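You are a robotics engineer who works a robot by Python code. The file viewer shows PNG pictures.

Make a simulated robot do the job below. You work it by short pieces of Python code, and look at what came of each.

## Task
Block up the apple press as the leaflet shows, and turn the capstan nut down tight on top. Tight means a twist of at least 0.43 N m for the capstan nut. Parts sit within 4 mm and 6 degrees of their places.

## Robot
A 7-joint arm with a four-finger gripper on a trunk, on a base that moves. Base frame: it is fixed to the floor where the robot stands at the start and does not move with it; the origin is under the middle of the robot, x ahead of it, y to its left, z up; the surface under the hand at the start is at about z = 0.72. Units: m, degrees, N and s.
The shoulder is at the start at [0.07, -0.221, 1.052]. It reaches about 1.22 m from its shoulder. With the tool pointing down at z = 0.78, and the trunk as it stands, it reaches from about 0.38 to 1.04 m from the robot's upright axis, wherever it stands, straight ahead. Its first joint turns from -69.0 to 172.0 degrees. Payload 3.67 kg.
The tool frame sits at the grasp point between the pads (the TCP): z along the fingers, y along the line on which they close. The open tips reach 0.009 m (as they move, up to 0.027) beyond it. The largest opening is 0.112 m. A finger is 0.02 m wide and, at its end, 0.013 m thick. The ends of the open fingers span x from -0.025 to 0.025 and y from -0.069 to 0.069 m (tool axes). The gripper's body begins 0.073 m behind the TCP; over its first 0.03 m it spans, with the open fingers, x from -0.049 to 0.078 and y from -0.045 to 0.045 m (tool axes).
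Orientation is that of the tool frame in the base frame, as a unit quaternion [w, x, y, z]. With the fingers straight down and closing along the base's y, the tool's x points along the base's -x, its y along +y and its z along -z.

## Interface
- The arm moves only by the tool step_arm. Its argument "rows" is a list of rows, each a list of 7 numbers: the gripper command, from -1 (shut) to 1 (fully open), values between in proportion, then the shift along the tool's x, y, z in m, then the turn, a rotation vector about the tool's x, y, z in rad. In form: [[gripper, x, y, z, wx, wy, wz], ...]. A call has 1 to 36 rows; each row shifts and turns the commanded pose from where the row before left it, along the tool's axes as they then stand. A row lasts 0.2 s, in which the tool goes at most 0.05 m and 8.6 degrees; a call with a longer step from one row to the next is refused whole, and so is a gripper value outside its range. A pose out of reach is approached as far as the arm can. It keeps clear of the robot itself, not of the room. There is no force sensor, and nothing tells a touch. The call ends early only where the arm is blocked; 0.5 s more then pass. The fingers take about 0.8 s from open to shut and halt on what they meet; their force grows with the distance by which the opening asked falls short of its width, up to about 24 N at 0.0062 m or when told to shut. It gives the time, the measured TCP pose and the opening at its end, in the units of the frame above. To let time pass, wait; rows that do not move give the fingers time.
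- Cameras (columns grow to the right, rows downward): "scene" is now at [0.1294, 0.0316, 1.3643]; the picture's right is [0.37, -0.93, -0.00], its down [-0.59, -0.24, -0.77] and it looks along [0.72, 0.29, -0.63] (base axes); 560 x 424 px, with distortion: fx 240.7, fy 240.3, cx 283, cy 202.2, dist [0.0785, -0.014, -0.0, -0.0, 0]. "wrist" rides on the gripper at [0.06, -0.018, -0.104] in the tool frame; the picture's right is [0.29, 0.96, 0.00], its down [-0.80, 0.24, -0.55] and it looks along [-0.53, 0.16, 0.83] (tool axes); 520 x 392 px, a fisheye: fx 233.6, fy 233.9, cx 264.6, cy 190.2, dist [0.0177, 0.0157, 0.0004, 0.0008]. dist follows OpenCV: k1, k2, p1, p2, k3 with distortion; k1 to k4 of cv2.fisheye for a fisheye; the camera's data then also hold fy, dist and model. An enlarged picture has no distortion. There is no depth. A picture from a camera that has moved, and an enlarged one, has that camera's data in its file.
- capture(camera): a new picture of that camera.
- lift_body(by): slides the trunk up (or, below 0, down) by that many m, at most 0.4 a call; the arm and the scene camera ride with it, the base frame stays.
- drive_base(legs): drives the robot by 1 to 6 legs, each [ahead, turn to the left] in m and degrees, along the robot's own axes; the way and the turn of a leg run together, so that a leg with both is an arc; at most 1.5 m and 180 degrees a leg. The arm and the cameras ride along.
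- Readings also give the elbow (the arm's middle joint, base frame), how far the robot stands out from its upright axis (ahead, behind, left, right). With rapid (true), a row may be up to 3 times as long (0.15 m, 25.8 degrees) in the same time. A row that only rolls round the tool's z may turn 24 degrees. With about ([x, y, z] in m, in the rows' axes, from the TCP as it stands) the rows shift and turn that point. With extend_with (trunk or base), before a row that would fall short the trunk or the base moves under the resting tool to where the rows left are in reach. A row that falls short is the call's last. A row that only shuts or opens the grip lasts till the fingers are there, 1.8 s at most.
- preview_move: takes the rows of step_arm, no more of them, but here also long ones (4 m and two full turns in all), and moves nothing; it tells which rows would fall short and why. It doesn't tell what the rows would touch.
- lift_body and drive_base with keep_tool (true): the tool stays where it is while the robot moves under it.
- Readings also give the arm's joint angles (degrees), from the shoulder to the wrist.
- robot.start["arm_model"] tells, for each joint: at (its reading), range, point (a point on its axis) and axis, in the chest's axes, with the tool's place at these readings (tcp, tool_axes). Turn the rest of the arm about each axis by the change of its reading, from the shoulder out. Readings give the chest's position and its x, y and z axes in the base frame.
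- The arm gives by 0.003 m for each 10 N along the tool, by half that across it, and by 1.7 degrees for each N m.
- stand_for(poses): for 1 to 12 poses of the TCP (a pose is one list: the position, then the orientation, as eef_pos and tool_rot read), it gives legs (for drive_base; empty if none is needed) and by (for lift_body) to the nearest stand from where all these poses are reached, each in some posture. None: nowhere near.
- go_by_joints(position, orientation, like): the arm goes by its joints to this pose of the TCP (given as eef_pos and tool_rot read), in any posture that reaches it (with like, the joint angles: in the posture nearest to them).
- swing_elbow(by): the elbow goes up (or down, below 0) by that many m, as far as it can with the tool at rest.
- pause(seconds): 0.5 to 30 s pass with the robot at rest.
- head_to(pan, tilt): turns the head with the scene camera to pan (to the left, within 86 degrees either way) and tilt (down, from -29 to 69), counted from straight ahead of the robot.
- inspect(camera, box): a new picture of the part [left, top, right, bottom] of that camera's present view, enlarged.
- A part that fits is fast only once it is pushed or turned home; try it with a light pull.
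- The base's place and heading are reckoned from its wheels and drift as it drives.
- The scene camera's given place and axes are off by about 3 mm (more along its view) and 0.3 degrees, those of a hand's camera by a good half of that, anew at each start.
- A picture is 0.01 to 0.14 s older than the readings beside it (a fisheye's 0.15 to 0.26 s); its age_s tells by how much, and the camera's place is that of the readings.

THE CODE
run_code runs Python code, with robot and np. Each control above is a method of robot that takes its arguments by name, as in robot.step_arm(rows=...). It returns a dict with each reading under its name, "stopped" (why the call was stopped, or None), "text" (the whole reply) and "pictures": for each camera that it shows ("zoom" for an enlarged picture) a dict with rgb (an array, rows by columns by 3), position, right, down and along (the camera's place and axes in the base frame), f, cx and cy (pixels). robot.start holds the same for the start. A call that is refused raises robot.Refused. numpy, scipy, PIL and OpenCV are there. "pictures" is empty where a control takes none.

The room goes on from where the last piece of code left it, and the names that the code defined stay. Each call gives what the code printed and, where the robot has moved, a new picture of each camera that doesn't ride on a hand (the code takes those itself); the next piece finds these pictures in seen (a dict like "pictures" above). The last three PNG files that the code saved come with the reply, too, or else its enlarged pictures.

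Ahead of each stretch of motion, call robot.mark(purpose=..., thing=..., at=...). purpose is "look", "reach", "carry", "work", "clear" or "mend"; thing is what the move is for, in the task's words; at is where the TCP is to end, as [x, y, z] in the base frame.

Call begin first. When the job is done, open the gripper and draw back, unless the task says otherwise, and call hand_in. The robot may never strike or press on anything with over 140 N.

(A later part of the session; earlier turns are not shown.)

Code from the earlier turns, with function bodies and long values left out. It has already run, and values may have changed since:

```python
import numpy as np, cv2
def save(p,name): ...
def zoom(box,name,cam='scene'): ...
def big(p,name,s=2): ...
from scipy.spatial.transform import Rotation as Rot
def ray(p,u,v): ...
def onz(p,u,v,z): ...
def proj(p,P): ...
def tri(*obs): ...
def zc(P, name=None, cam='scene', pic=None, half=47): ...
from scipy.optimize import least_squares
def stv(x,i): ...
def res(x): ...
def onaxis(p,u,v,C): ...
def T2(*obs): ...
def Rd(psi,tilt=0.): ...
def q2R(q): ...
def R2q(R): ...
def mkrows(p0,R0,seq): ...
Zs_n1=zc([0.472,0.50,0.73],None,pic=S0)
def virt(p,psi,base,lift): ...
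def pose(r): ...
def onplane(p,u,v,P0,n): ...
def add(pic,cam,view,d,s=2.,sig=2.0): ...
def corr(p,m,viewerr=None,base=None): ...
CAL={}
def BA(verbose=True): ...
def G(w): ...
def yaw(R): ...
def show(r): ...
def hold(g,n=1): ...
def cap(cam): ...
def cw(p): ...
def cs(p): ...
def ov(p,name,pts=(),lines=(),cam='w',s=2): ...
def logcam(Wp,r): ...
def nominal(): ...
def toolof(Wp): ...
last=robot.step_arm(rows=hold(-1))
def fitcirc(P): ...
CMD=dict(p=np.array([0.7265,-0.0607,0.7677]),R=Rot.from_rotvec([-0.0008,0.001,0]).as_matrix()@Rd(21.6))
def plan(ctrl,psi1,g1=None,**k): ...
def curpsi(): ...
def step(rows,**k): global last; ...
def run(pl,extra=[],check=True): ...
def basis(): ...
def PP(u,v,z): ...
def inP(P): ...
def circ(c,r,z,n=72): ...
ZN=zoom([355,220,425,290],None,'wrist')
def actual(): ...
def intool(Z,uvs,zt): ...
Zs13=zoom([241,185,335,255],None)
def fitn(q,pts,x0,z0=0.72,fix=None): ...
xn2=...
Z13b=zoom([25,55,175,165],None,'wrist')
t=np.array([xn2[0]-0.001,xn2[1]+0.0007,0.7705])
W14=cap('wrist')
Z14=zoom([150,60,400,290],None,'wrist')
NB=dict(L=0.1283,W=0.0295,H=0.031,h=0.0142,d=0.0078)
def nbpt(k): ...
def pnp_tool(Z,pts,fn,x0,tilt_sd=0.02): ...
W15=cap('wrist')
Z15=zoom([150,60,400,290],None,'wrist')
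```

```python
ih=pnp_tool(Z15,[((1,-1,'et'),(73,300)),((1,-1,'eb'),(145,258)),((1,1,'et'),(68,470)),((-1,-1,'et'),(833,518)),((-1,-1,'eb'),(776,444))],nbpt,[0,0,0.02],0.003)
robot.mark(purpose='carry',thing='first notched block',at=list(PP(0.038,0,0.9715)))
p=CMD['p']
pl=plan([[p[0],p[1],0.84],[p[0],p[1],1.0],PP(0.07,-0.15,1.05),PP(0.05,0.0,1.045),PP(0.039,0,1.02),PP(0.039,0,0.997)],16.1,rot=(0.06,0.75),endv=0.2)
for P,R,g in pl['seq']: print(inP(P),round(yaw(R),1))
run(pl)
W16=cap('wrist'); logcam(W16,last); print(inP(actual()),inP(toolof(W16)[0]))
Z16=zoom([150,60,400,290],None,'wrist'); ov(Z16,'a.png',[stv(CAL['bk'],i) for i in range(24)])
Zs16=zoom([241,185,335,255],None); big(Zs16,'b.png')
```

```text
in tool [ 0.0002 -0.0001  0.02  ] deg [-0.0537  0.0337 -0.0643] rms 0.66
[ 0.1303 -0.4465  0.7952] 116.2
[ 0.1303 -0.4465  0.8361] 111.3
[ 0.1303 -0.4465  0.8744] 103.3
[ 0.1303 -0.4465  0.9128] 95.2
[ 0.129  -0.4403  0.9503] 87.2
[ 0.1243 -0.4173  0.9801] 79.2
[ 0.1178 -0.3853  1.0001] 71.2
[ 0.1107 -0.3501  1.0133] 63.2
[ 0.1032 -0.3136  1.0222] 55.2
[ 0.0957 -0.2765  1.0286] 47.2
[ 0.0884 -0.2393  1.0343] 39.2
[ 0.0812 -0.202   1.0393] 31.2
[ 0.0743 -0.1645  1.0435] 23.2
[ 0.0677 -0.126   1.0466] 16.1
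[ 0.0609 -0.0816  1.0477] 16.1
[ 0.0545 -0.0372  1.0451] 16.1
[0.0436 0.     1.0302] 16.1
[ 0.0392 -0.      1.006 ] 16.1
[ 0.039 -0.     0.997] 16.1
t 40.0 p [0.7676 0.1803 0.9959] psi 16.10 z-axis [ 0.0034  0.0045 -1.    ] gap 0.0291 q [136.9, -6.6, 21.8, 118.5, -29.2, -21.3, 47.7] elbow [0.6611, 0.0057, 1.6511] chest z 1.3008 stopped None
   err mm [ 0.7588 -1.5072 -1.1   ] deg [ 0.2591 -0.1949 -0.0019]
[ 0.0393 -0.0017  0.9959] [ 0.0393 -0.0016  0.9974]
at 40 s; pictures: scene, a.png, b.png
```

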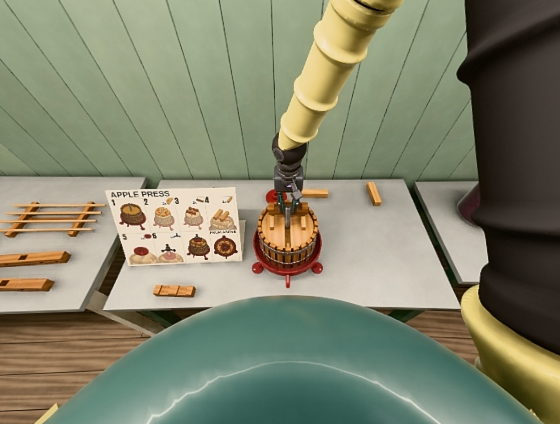

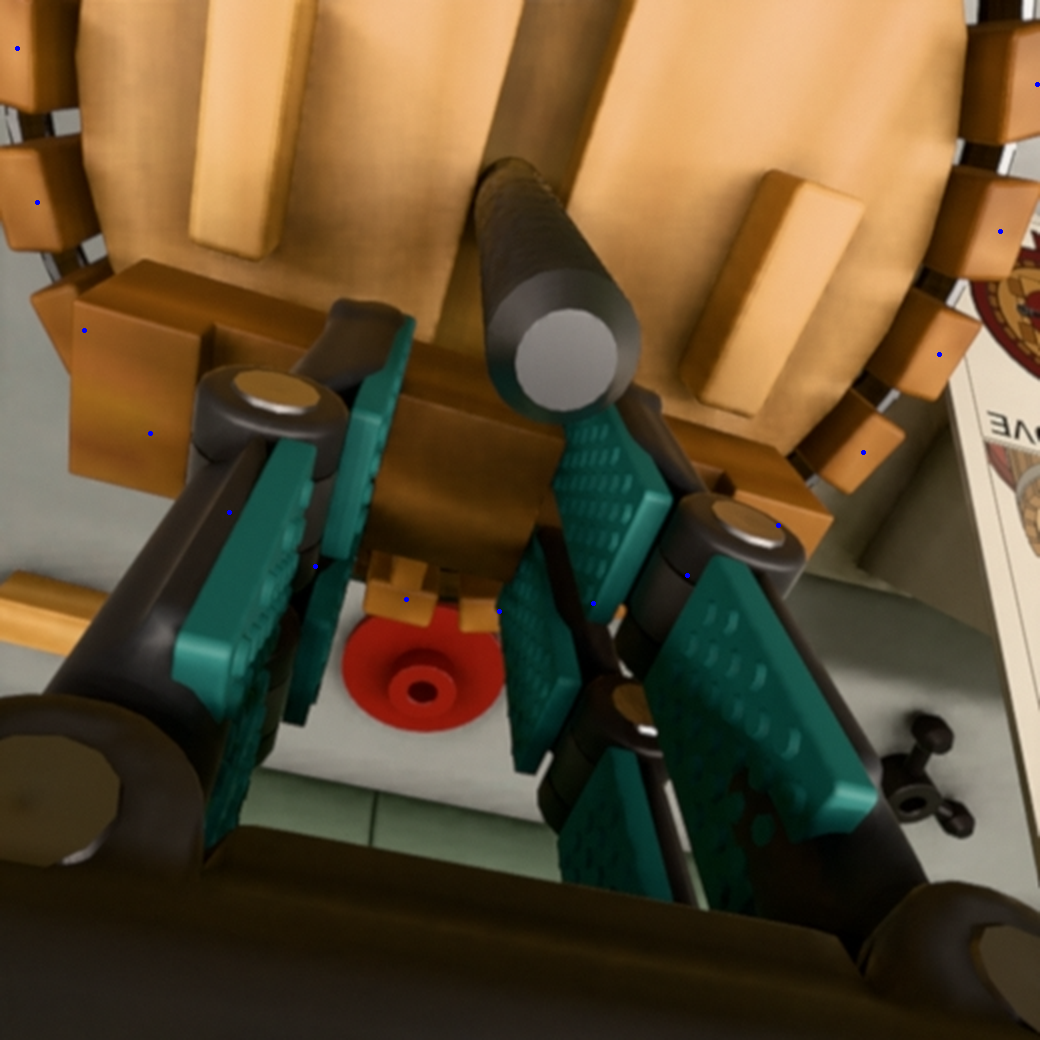

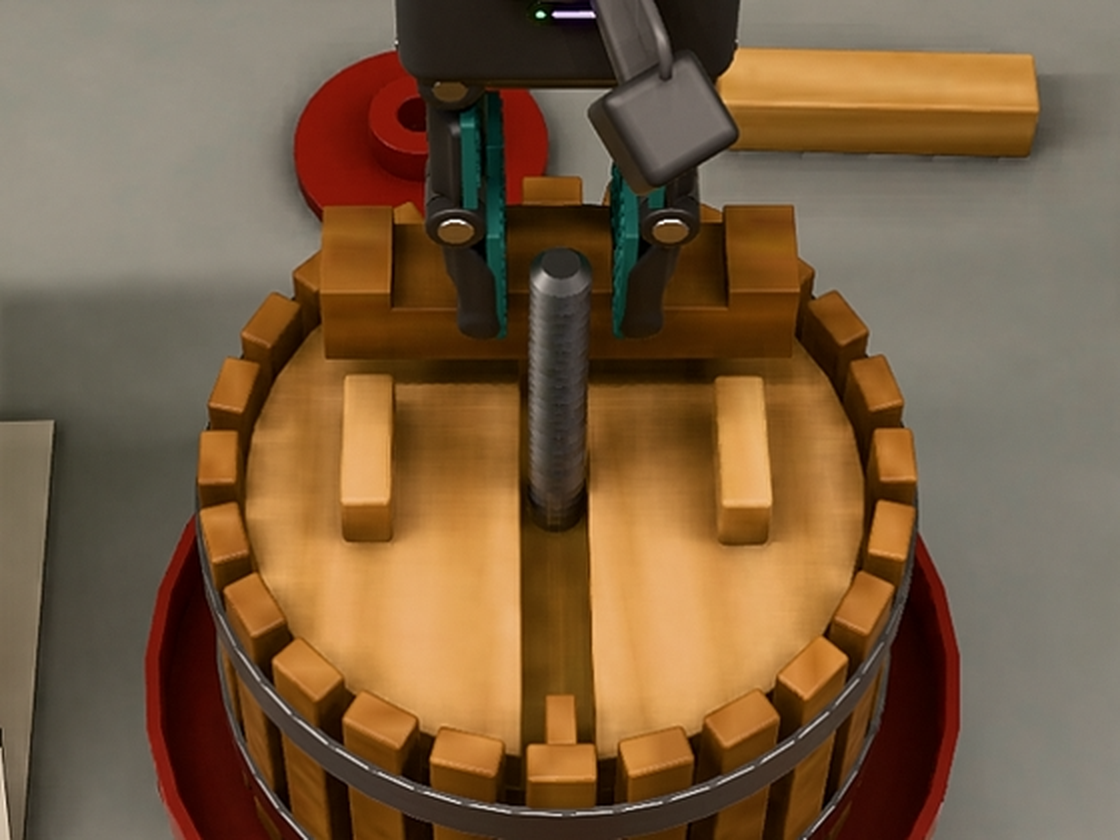

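```python
QS13=corr(Zs13,CAL['ms'],CAL['ve']['S13'])
def regs(Z,roi=(140,360,420,415)):
    a=cv2.cvtColor(Zs13['rgb'],cv2.COLOR_RGB2GRAY).astype(np.float32); b=cv2.cvtColor(Z['rgb'],cv2.COLOR_RGB2GRAY).astype(np.float32)
    x0,y0,x1,y1=roi; m=4
    r=cv2.matchTemplate(b[y0-m:y1+m,x0-m:x1+m],a[y0:y1,x0:x1],cv2.TM_CCOEFF_NORMED); j,i=np.unravel_index(r.argmax(),r.shape)
    sub=lambda l,c,r_:0.5*(l-r_)/(l-2*c+r_)
    dx=i-m+(sub(*r[j,i-1:i+2]) if 0<i<2*m else 0); dy=j-m+(sub(*r[j-1:j+2,i]) if 0<j<2*m else 0)
    q=dict(QS13); q['cx']+=dx; q['cy']+=dy; q['rgb']=Z['rgb']; print('shift',round(dx,2),round(dy,2),round(float(r.max()),3)); return q
def sm(q,uvs,z): return np.array([inP(onz(q,u/2,v/2,z)) for u,v in uvs])
q=regs(Zs16); T=sm(q,[(322,290),(800,289),(324,206),(794,205)],0.9768); print(T,T.mean(0)); print(sm(q,[(327,358),(792,357)],0.9458))
add(Z16,'w','W16',{'screwtop':(566,360),'plate':(423,691),'nut':(915,803),('st',17):(945,350),('st',16):(870,447)},sig=3)
add(ZN,'w','W4',{'nut':(447,549)},sig=4)
X=BA(False); print(CAL['ve']['W16'],CAL['bk'],X['screwtop'],X['plate'],X['nut'],inP(X['nut']))
print(inP(toolof(W16)[0]+CAL['ve']['W16'][:3]))
ZN2=zoom([355,215,410,270],None,'wrist'); big(ZN2,'a.png')
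```

```text
shift 1.04 -1.2 0.978
[[ 0.0243  0.0633  0.9768]
 [ 0.024  -0.0655  0.9768]
 [ 0.0531  0.0638  0.9768]
 [ 0.0528 -0.0658  0.9768]] [ 0.0386 -0.0011  0.9768]
[[ 0.0237  0.0635  0.9458]
 [ 0.0234 -0.0657  0.9458]]
[ 0.0002  0.0002 -0.0001  0.     -0.0006 -0.0006] [0.7293 0.1708 0.9321 0.0935 0.2843] [0.7297 0.1707 1.0204] [0.9845 0.2939 0.7466] [0.8918 0.6066 0.7532] [0.2782 0.3727 0.7532]
[ 0.0397 -0.0014  0.9973]
at 40 s; pictures: a.png
```

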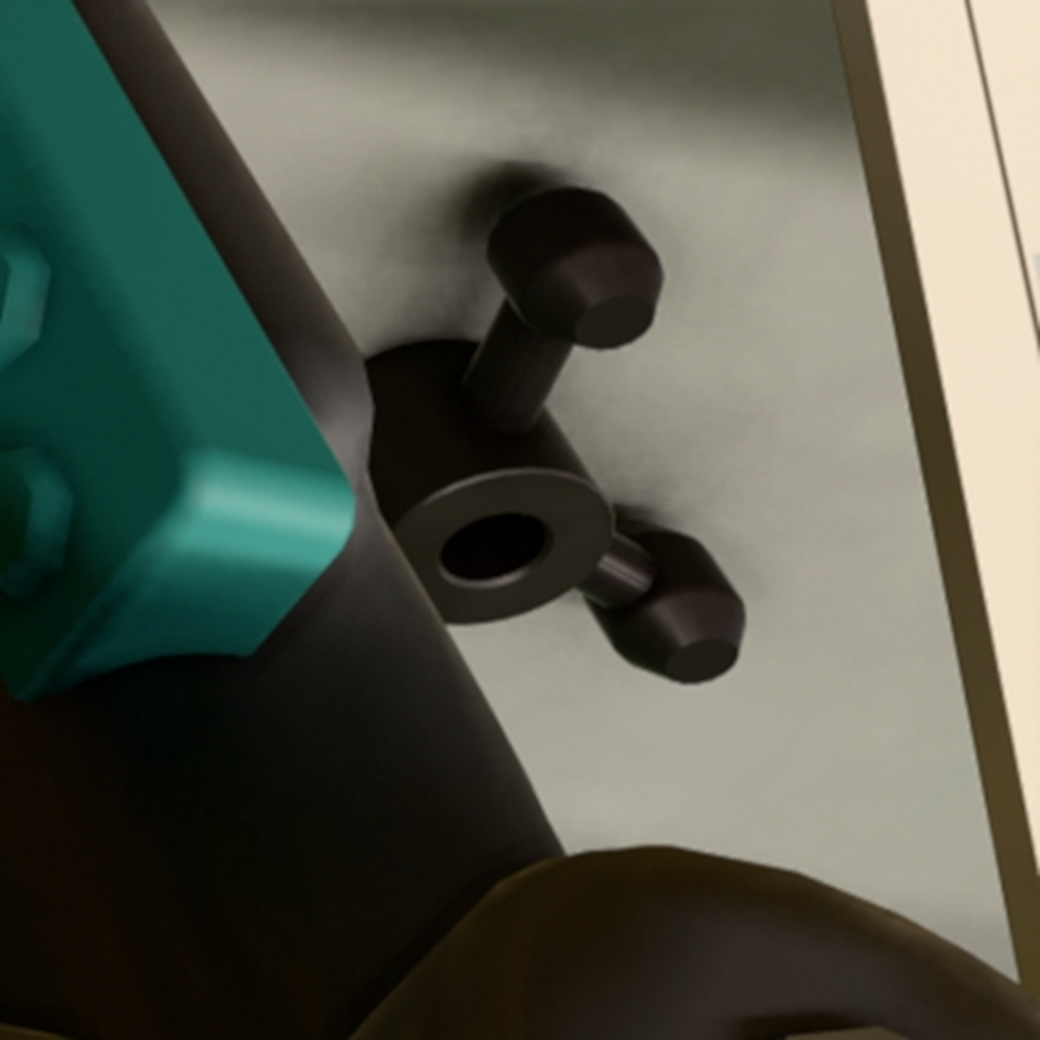

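```python
c=inP(CMD['p'])
run(plan([PP(c[0]-0.0006,c[1]+0.0009,0.993),PP(c[0]-0.0006,c[1]+0.0009,0.9712)],16.2,vmax=0.008))
W17=cap('wrist'); logcam(W17,last); print(inP(actual()),inP(toolof(W17)[0]))
Z17=zoom([150,60,400,290],None,'wrist'); big(Z17,'a.png')
Zs17=zoom([241,185,335,255],None); big(Zs17,'b.png')
```

```text
t 41.2 p [0.7671 0.1823 0.9742] psi 16.10 z-axis [ 0.0037  0.0025 -1.    ] gap 0.0291 q [134.7, -8.0, 20.8, 117.7, -29.2, -19.3, 47.9] elbow [0.6649, 0.0217, 1.635] chest z 1.3018 stopped None
   err mm [ 1.0871 -0.2028  3.    ] deg [ 0.1458 -0.2108 -0.1019]
[0.0395 0.0004 0.9742] [0.0392 0.0012 0.9744]
at 41 s; pictures: scene, a.png, b.png
```

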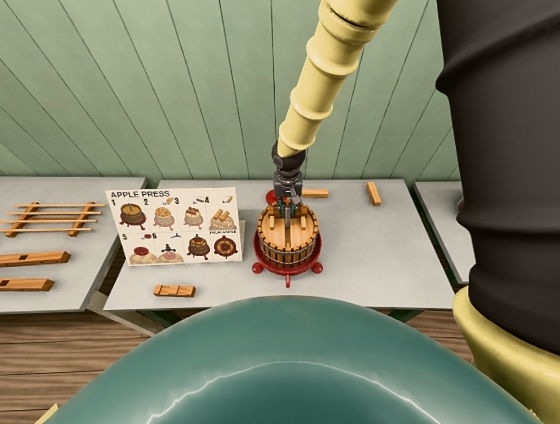

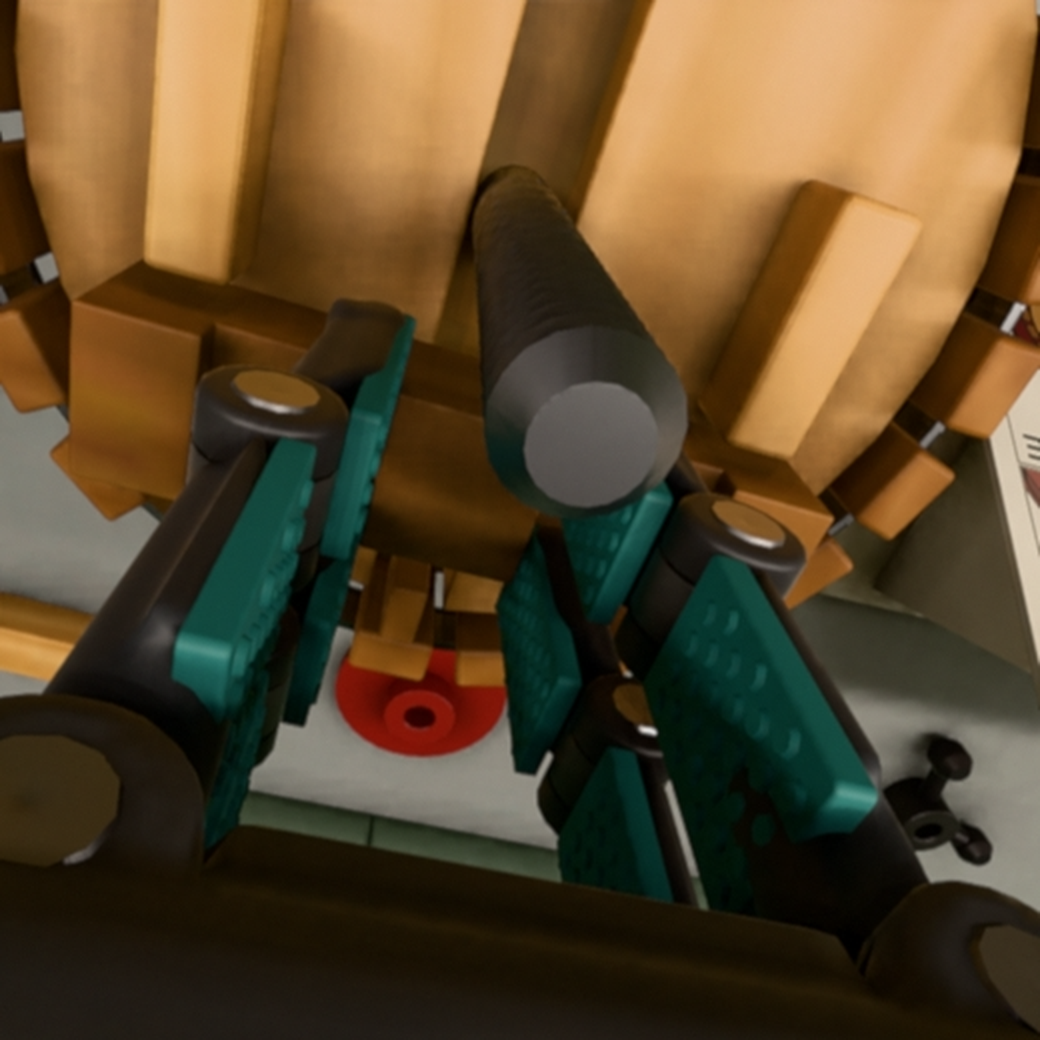

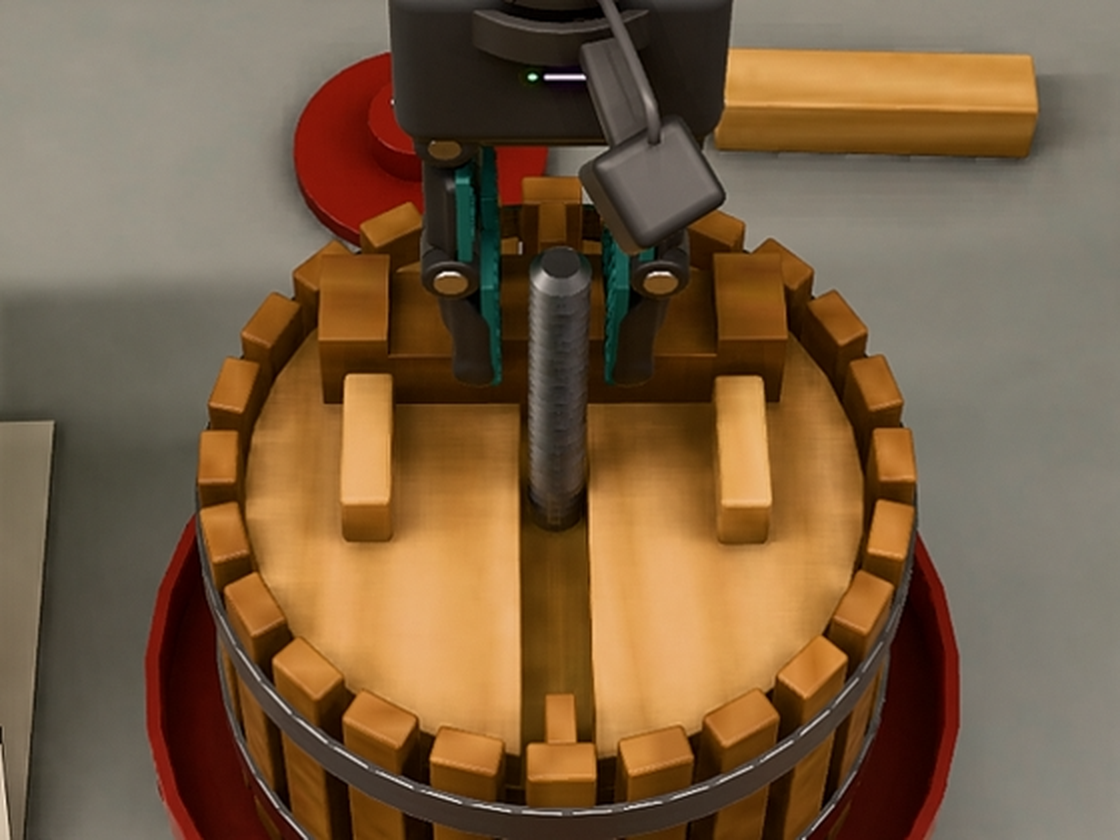

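```python
q=regs(Zs17); T=sm(q,[(319,341),(787,340),(321,255),(782,253)],0.9535); print(T,T.mean(0)); print(sm(q,[(324,402),(780,402)],0.9225))
print(sm(q,[(344,374),(392,374),(716,376),(763,376)],0.9425))
add(Z17,'w','W17',{'screwtop':(591,444),'plate':(419,716),'nut':(931,831),'cl_L_far_in':(726,441),'cl_L_far_out':(792,460),'cl_R_far_in':(233,283),'cl_R_far_out':(144,262)},sig=3)
add(Z16,'w','W16',{'cl_L_far_in':(696,400),'cl_L_far_out':(752,417),'cl_R_far_in':(264,260),'cl_R_far_out':(188,240)},sig=3)
add(Zs13,'s','S13',{'cl_L_far_in':(392,377),'cl_L_far_out':(343,377),'cl_R_far_in':(714,379),'cl_R_far_out':(762,379)})
X=BA(False); print(CAL['bk'],[inP(X[k]) for k in X if k.startswith('cl_')],inP(toolof(W17)[0]+CAL['ve']['W17'][:3]),X['screwtop'])
```

```text
shift 0.94 -1.75 0.977
[[ 0.0238  0.0653  0.9535]
 [ 0.0234 -0.0637  0.9535]
 [ 0.0536  0.0659  0.9535]
 [ 0.0535 -0.0642  0.9535]] [0.0386 0.0008 0.9535]
[[ 0.0246  0.0656  0.9225]
 [ 0.0239 -0.064   0.9225]]
[[ 0.0204  0.0588  0.9425]
 [ 0.0203  0.0455  0.9425]
 [ 0.0191 -0.0445  0.9425]
 [ 0.019  -0.0576  0.9425]]
[0.7293 0.1709 0.9321 0.0935 0.2843] [array([0.0213, 0.0452, 0.9418]), array([0.0214, 0.0587, 0.9415]), array([ 0.0195, -0.0444,  0.9418]), array([ 0.0203, -0.0584,  0.9411])] [0.0395 0.0003 0.9744] [0.7297 0.1708 1.0204]
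at 41 s; pictures: none, as the robot has not moved
```

```python
qs0=corr(Zs_n1,CAL['ms'],CAL['ve']['S0'],CAL['b'])
T=np.array([onz(qs0,u/2,v/2,0.751) for u,v in [(296,376),(751,436),(351,292),(794,348)]]); cn1=T.mean(0); d=T[0]+T[2]-T[1]-T[3]; an1=np.degrees(np.arctan2(d[1],d[0])); print(cn1,an1,np.linalg.norm(d)/2,inP(cn1))
robot.mark(purpose='clear',thing='first notched block',at=[CMD['p'][0],CMD['p'][1],1.05])
step(hold(G(0.042)))
p=CMD['p']
robot.mark(purpose='reach',thing='second notched block',at=[cn1[0],cn1[1],0.771])
pl=plan([[p[0],p[1],1.02],[p[0],p[1],1.09],PP(-0.05,0.16,1.08),[cn1[0],cn1[1],0.98],[cn1[0],cn1[1],0.815]],an1-90,G(0.046),rot=(0.2,0.85),gr=(0.3,0.7),endv=0.25)
for P,R,g in pl['seq']: print(inP(P),round(yaw(R),1))
run(pl)
W18=cap('wrist'); logcam(W18,last); print(toolof(W18)[0])
Z18=zoom([180,60,370,230],None,'wrist'); big(Z18,'a.png')
Zs18=zoom([241,185,335,255],None); big(Zs18,'b.png')
```

```text
[0.4749 0.5053 0.751 ] 103.21944756989724 0.12940465562107362 [-0.1504  0.3924  0.751 ]
t 42.2 p [0.767  0.182  0.9738] psi 16.10 z-axis [ 0.0014  0.0042 -1.    ] gap 0.0415 q [134.7, -7.9, 20.8, 117.8, -29.2, -19.3, 47.8] elbow [0.6671, 0.018, 1.6355] chest z 1.3015 stopped None
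   err mm [ 0.9871 -0.5028  2.6   ] deg [ 0.2431 -0.0812 -0.1019]
[0.0385 0.0009 0.9955] 16.2
[0.0385 0.0009 1.0398] 16.2
[0.0308 0.0148 1.0773] 16.2
[0.0098 0.0525 1.0854] 16.1
[-0.0117  0.0912  1.0841] 15.8
[-0.0321  0.13    1.0782] 15.5
[-0.0513  0.1687  1.0689] 15.2
[-0.0694  0.2072  1.0568] 14.9
[-0.0867  0.2454  1.0427] 14.6
[-0.1032  0.2833  1.0268] 14.3
[-0.1185  0.3185  1.005 ] 14.0
[-0.1313  0.3481  0.9748] 13.7
[-0.1407  0.37    0.9377] 13.4
[-0.1467  0.3838  0.8961] 13.2
[-0.1497  0.3907  0.8526] 13.2
[-0.1503  0.3922  0.8261] 13.2
[-0.1504  0.3924  0.815 ] 13.2
t 46.9 p [0.477  0.5046 0.8151] psi 13.21 z-axis [ 0.0013  0.0062 -1.    ] gap 0.0456 q [92.8, -22.0, 57.7, 93.6, -89.6, -56.4, 117.4] elbow [0.7091, 0.1753, 1.3023] chest z 1.297 stopped None
   err mm [ 2.077  -0.7013  0.1   ] deg [ 0.3548 -0.0743 -0.0074]
[0.4776 0.5037 0.8164]
at 47 s; pictures: scene, a.png, b.png
```

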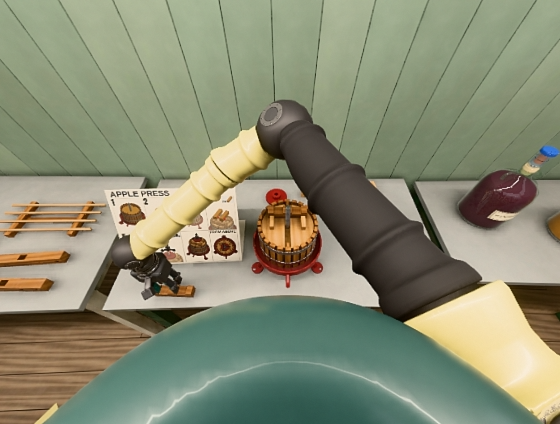

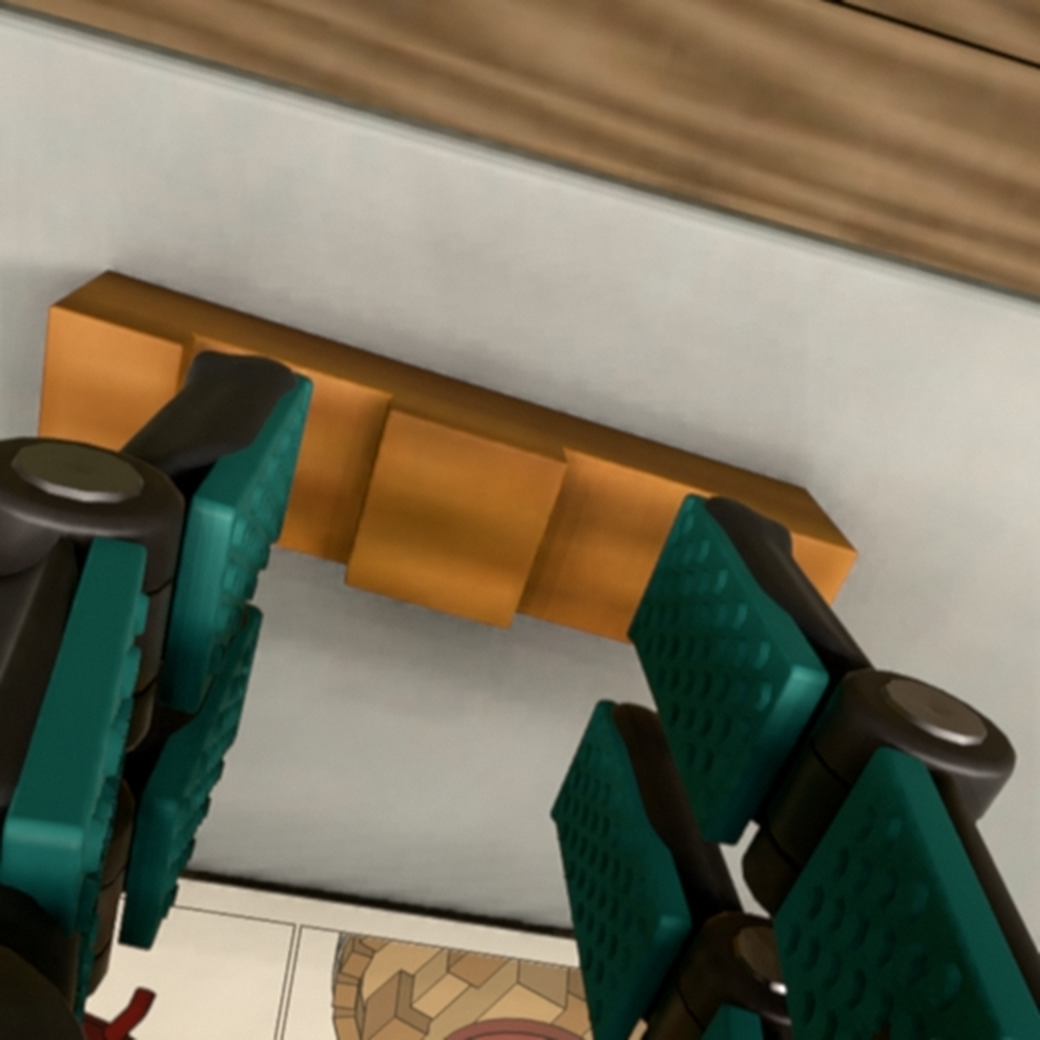

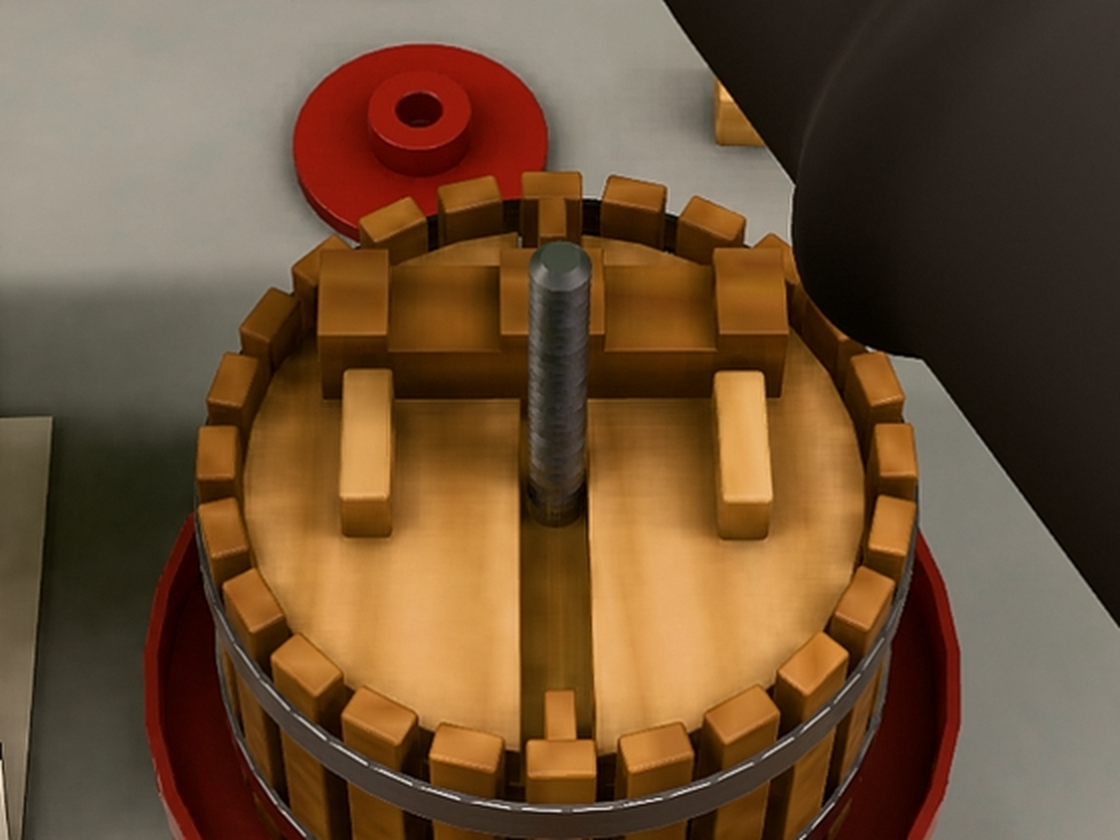

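```python
x=pnp_tool(Z18,[((1,-1,'et'),(50,307)),((1,-1,'eb'),(108,269)),((-1,-1,'et'),(857,553)),((-1,-1,'eb'),(805,488)),((1,-1,'ht'),(393,411)),((-1,-1,'ht'),(567,463)),((-1,1,'ht'),(509,629)),((1,1,'ht'),(344,583))],nbpt,[0,0,0.065],0.004)
p_,R_=toolof(W18); pa=0.5*(p_+actual()); top=pa+R_@x[:3]; print(top)
e=pa-CMD['p']
t=np.array([top[0],top[1],0.7712])-np.array([0.6,0.6,0.5])*e
run(plan([[t[0],t[1],0.795],t],13.2-np.degrees(x[5]),G(0.044),vmax=0.02))
print(actual()-top)
W19=cap('wrist'); logcam(W19,last)
Z19=zoom([150,60,400,290],None,'wrist'); big(Z19,'a.png')
```

```text
in tool [-0.0007  0.0012  0.0642] deg [0.1272 0.0819 0.1384] rms 0.57
[0.4779 0.5057 0.7516]
t 48.0 p [0.478  0.5076 0.7714] psi 13.21 z-axis [ 0.0015  0.0042 -1.    ] gap 0.0436 q [80.8, -18.6, 60.8, 90.0, -99.9, -63.9, 115.8] elbow [0.7171, 0.1491, 1.209] chest z 1.3034 stopped None
   err mm [1.5246 1.1819 0.5645] deg [ 0.2408 -0.0878  0.1504]
[0.0001 0.0019 0.0198]
at 48 s; pictures: scene, a.png
```

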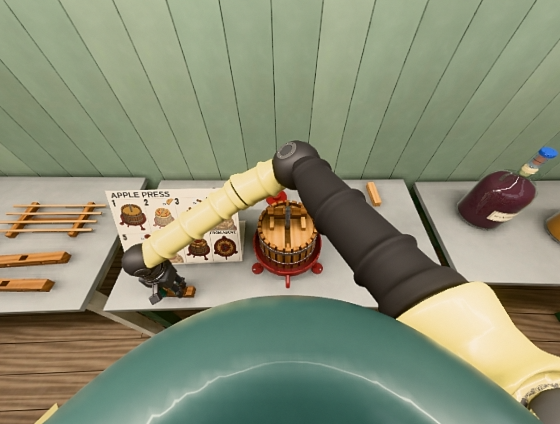

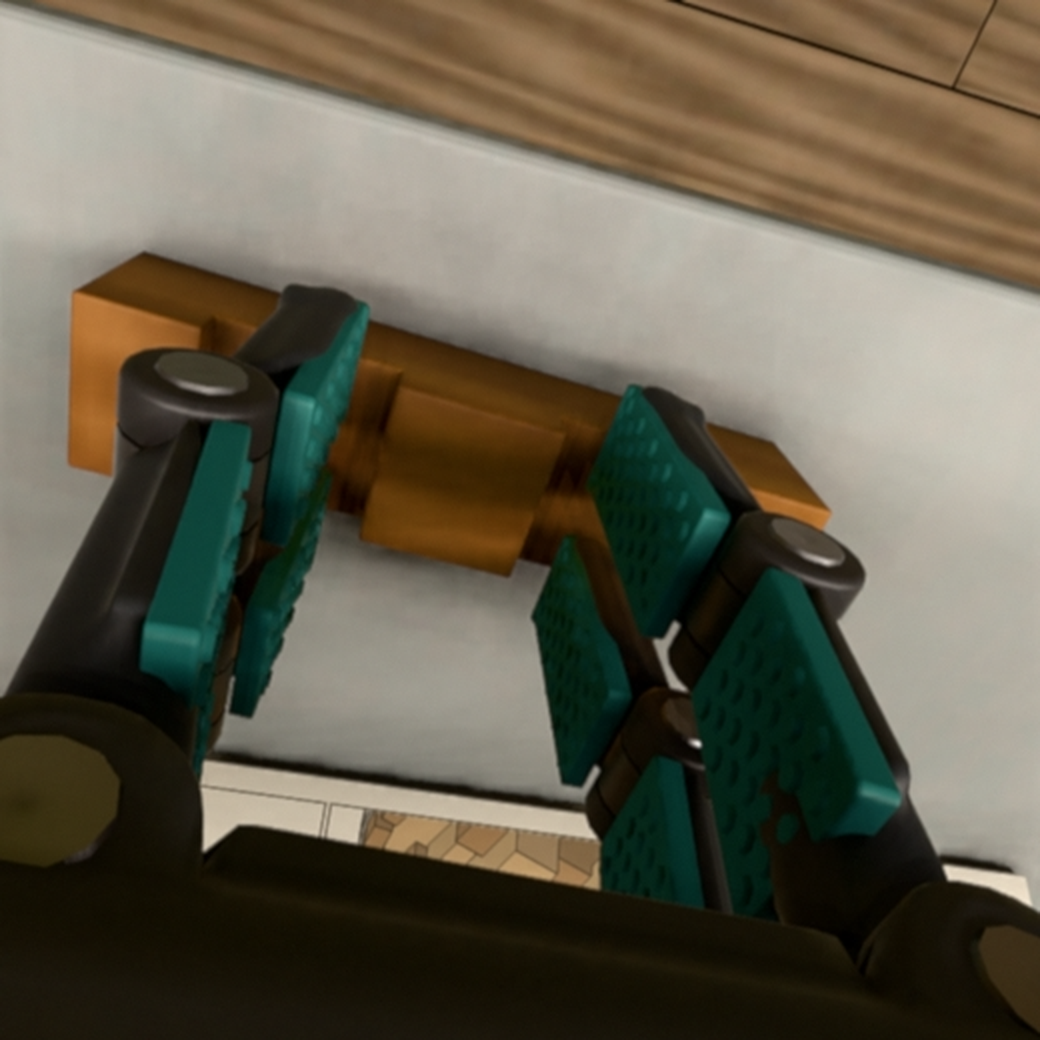

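```python
step(hold(-1))
W20=cap('wrist'); logcam(W20,last)
Z20=zoom([150,60,400,290],None,'wrist'); big(Z20,'a.png')
p=CMD['p']
pl=plan([[p[0],p[1],0.85],[p[0],p[1],1.02],PP(-0.085,0.15,1.05),PP(-0.05,0.0,1.045),PP(-0.040,0,1.02),PP(-0.040,0,0.998)],16.25,rot=(0.2,0.75),endv=0.2)
for P,R,g in pl['seq']: print(inP(P),round(yaw(R),1))
print(robot.preview_move(rows=pl['rows']))
```

```text
t 48.7 p [0.4769 0.5084 0.7713] psi 13.21 z-axis [-0.0005  0.004  -1.    ] gap 0.0288 q [80.9, -18.6, 60.8, 90.0, -99.7, -63.9, 115.7] elbow [0.7181, 0.1489, 1.2094] chest z 1.3033 stopped None
   err mm [0.4246 1.9819 0.4645] deg [0.2278 0.0261 0.1504]
[-0.1486  0.393   0.7947] 13.1
[-0.1486  0.393   0.838 ] 13.1
[-0.1486  0.393   0.8813] 13.1
[-0.1486  0.393   0.9246] 13.2
[-0.1472  0.3878  0.9673] 13.6
[-0.1408  0.3634  1.0019] 14.0
[-0.1312  0.3267  1.0224] 14.4
[-0.1206  0.2861  1.0329] 14.8
[-0.1097  0.2445  1.0382] 15.1
[-0.099   0.2028  1.0424] 15.5
[-0.0884  0.1609  1.0457] 15.9
[-0.078   0.1189  1.0476] 16.3
[-0.0679  0.0768  1.0476] 16.3
[-0.0576  0.0348  1.0449] 16.3
[-0.0441 -0.      1.0301] 16.3
[-0.0402 -0.      1.0067] 16.2
[-0.04   0.     0.998] 16.2
{'stopped': None, 'text': 'every row is in reach', 'every row is in reach': '', 'pictures': {}}
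at 49 s; pictures: scene, a.png
```

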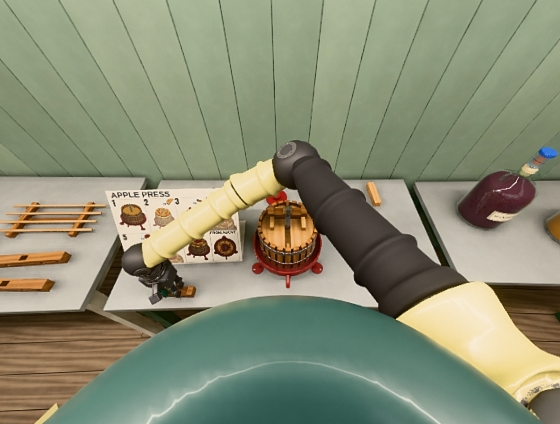

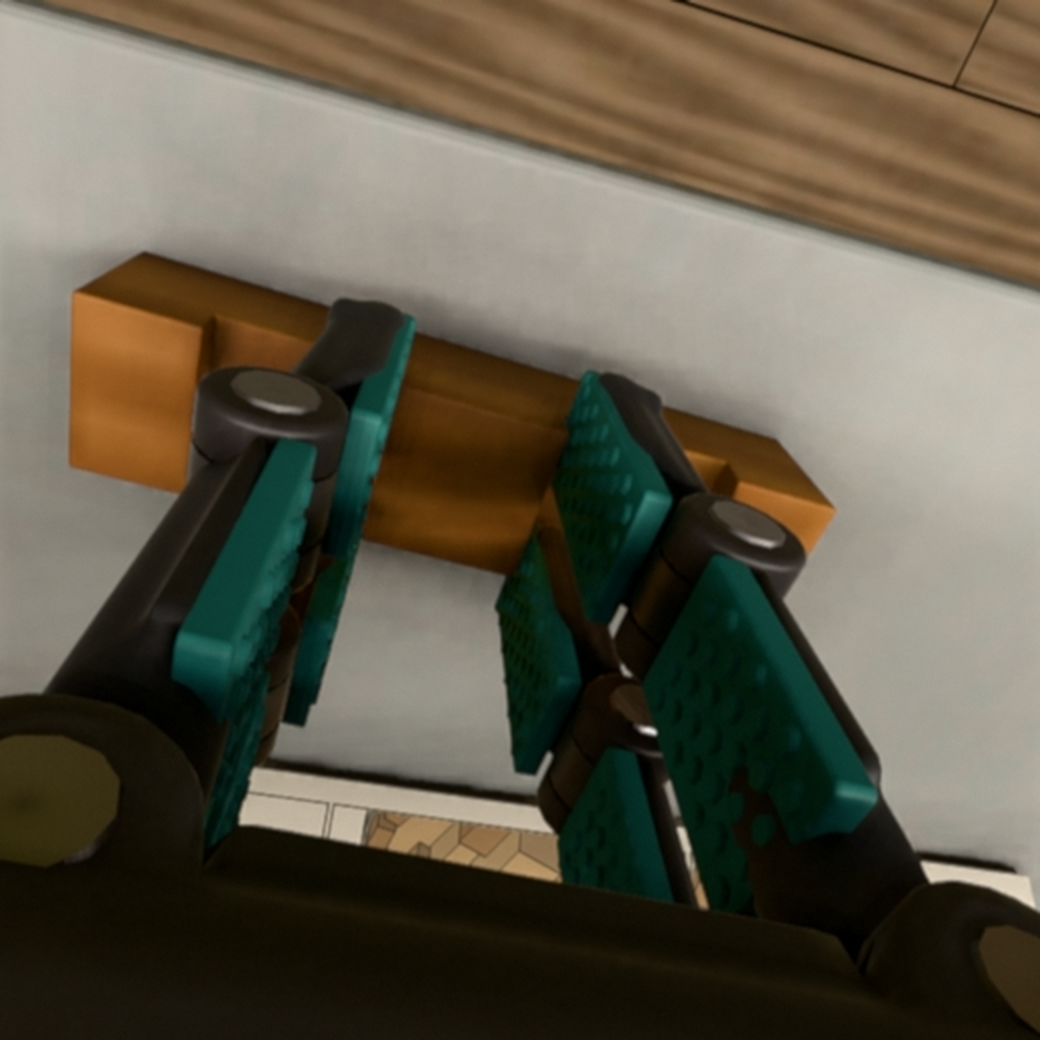

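```python
ih=pnp_tool(Z20,[((1,-1,'et'),(73,291)),((1,-1,'eb'),(145,252)),((1,1,'et'),(69,466)),((-1,-1,'et'),(836,509)),((-1,-1,'eb'),(778,439))],nbpt,[0,0,0.02],0.003)
robot.mark(purpose='carry',thing='second notched block',at=list(PP(-0.038,0,0.974)))
run(pl)
W21=cap('wrist'); logcam(W21,last); print(inP(actual()),inP(toolof(W21)[0]))
Z21=zoom([150,60,400,290],None,'wrist'); ov(Z21,'a.png',[stv(CAL['bk'],i) for i in range(24)])
Zs21=zoom([241,185,335,255],None); big(Zs21,'b.png')
```

```text
in tool [ 0.0014 -0.0004  0.0201] deg [-0.0324 -0.0102 -0.2438] rms 0.29
t 52.5 p [0.6929 0.1602 0.9987] psi 15.99 z-axis [ 0.0062 -0.0011 -1.    ] gap 0.0288 q [98.9, 32.0, 70.1, 127.9, -93.6, -73.6, 95.0] elbow [0.8247, -0.2789, 1.3578] chest z 1.2995 stopped None
   err mm [1.9853 0.5519 0.7   ] deg [-0.0649 -0.3566 -0.2654]
[-0.0379 -0.      0.9987] [-0.0372 -0.      0.9991]
at 53 s; pictures: scene, a.png, b.png
```

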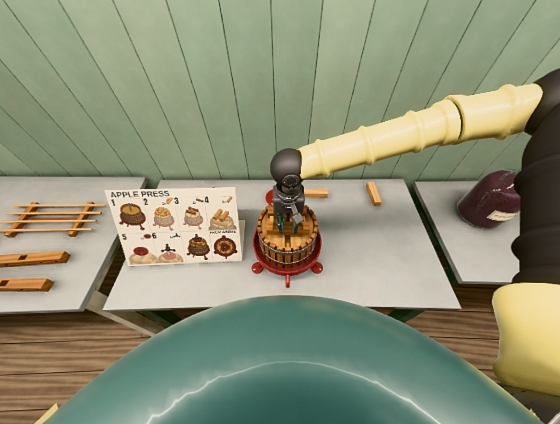

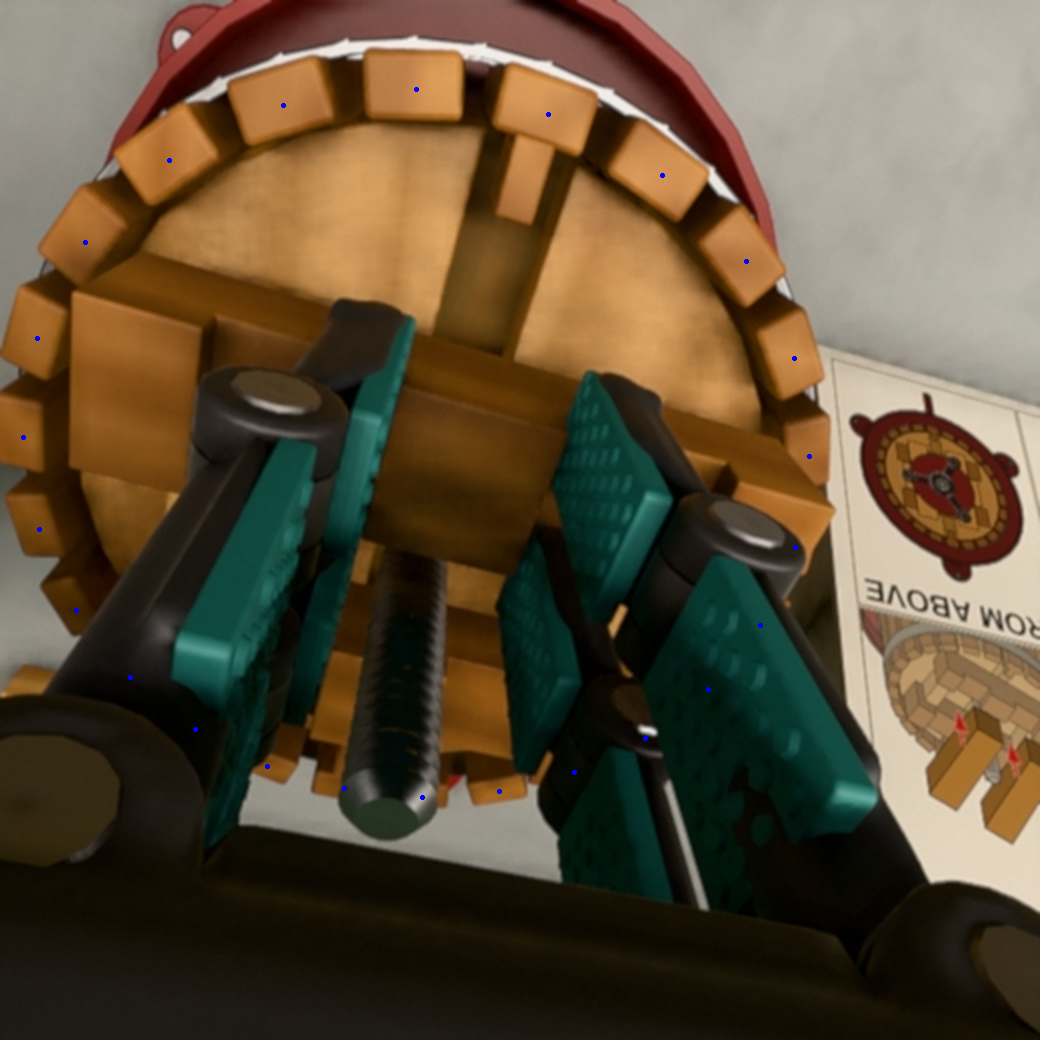

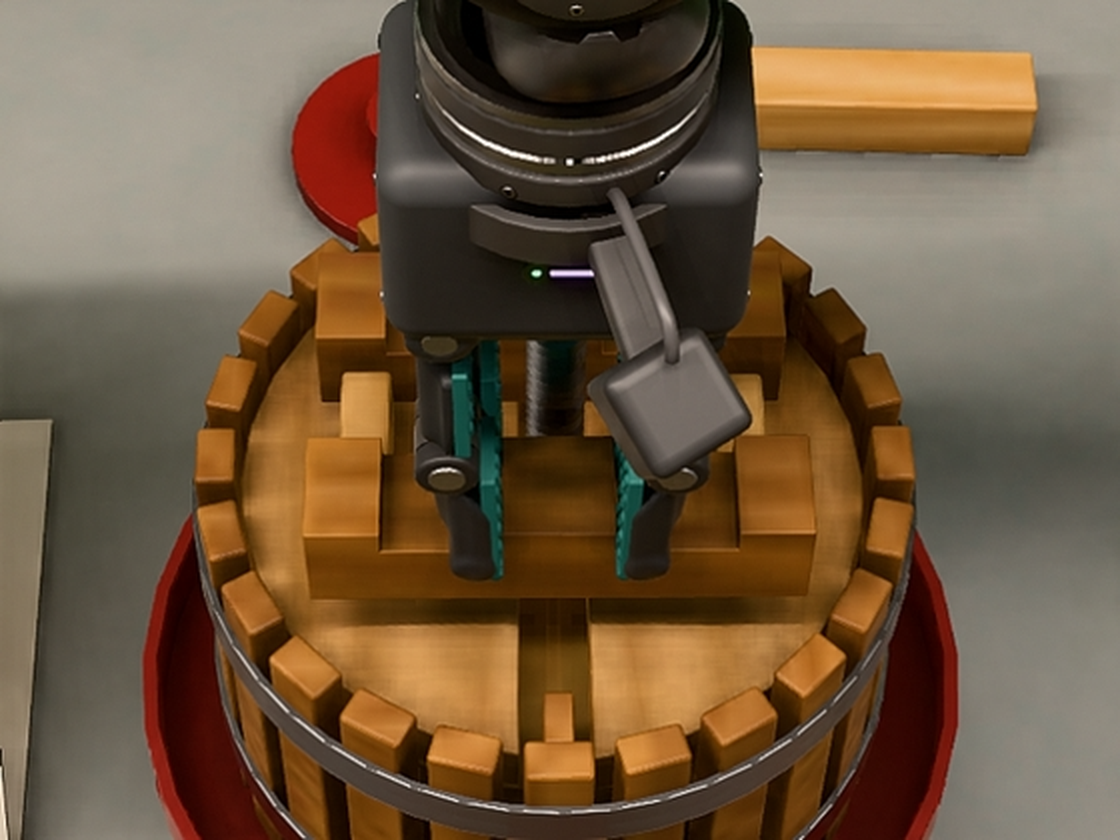

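```python
q=regs(Zs21); T=sm(q,[(305,536),(817,532),(306,438),(809,435)],0.9788); print(T,T.mean(0)); print(sm(q,[(311,598),(811,596)],0.9478))
add(Z21,'w','W21',{('st',0):(545.5,110),('st',1):(413.5,85),('st',2):(281,100),('st',3):(166,155),('st',23):(658,170),('st',22):(742,256),('st',21):(791,352),'screwtop':(387,818),'boltR':(181,39)},sig=3)
X=BA(False); print(CAL['bk'],CAL['ve']['W21'],X['screwtop'])
p_,R_=toolof(W21); ve=CAL['ve']['W21']; print(inP(p_+ve[:3]+R_@ih[:3]),yaw(Rot.from_rotvec(ve[3:]).as_matrix()@R_)-np.degrees(ih[5]))
```

```text
shift -0.14 -2.21 0.972
[[-0.0547  0.064   0.9788]
 [-0.0542 -0.0651  0.9788]
 [-0.0252  0.0649  0.9788]
 [-0.025  -0.0651  0.9788]] [-0.0398 -0.0003  0.9788]
[[-0.0545  0.0642  0.9478]
 [-0.0546 -0.066   0.9478]]
[0.7293 0.1708 0.932  0.0935 0.2848] [ 0.0002  0.0006  0.0003  0.0006 -0.0002  0.    ] [0.7297 0.1707 1.0202]
[-0.038   0.0002  0.9793] 16.289715632793182
at 53 s; pictures: none, as the robot has not moved
```

```python
c=inP(CMD['p'])
run(plan([PP(c[0]-0.0004,c[1]+0.0003,0.994),PP(c[0]-0.0004,c[1]+0.0003,0.9727)],16.3,vmax=0.008))
W22=cap('wrist'); logcam(W22,last); print(inP(actual()),inP(toolof(W22)[0]))
Z22=zoom([150,60,400,290],None,'wrist'); big(Z22,'a.png')
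Zs22=zoom([241,185,335,255],None); big(Zs22,'b.png')
```

```text
t 53.7 p [0.6911 0.159  0.9744] psi 15.98 z-axis [ 0.004   0.0006 -1.    ] gap 0.0288 q [96.5, 31.9, 68.8, 127.6, -96.7, -72.7, 95.6] elbow [0.8246, -0.2801, 1.3425] chest z 1.3045 stopped None
   err mm [ 0.6535 -0.8236  1.7   ] deg [ 0.0325 -0.2269 -0.3154]
[-0.0399 -0.0006  0.9744] [-0.0394 -0.002   0.974 ]
at 54 s; pictures: scene, a.png, b.png
```

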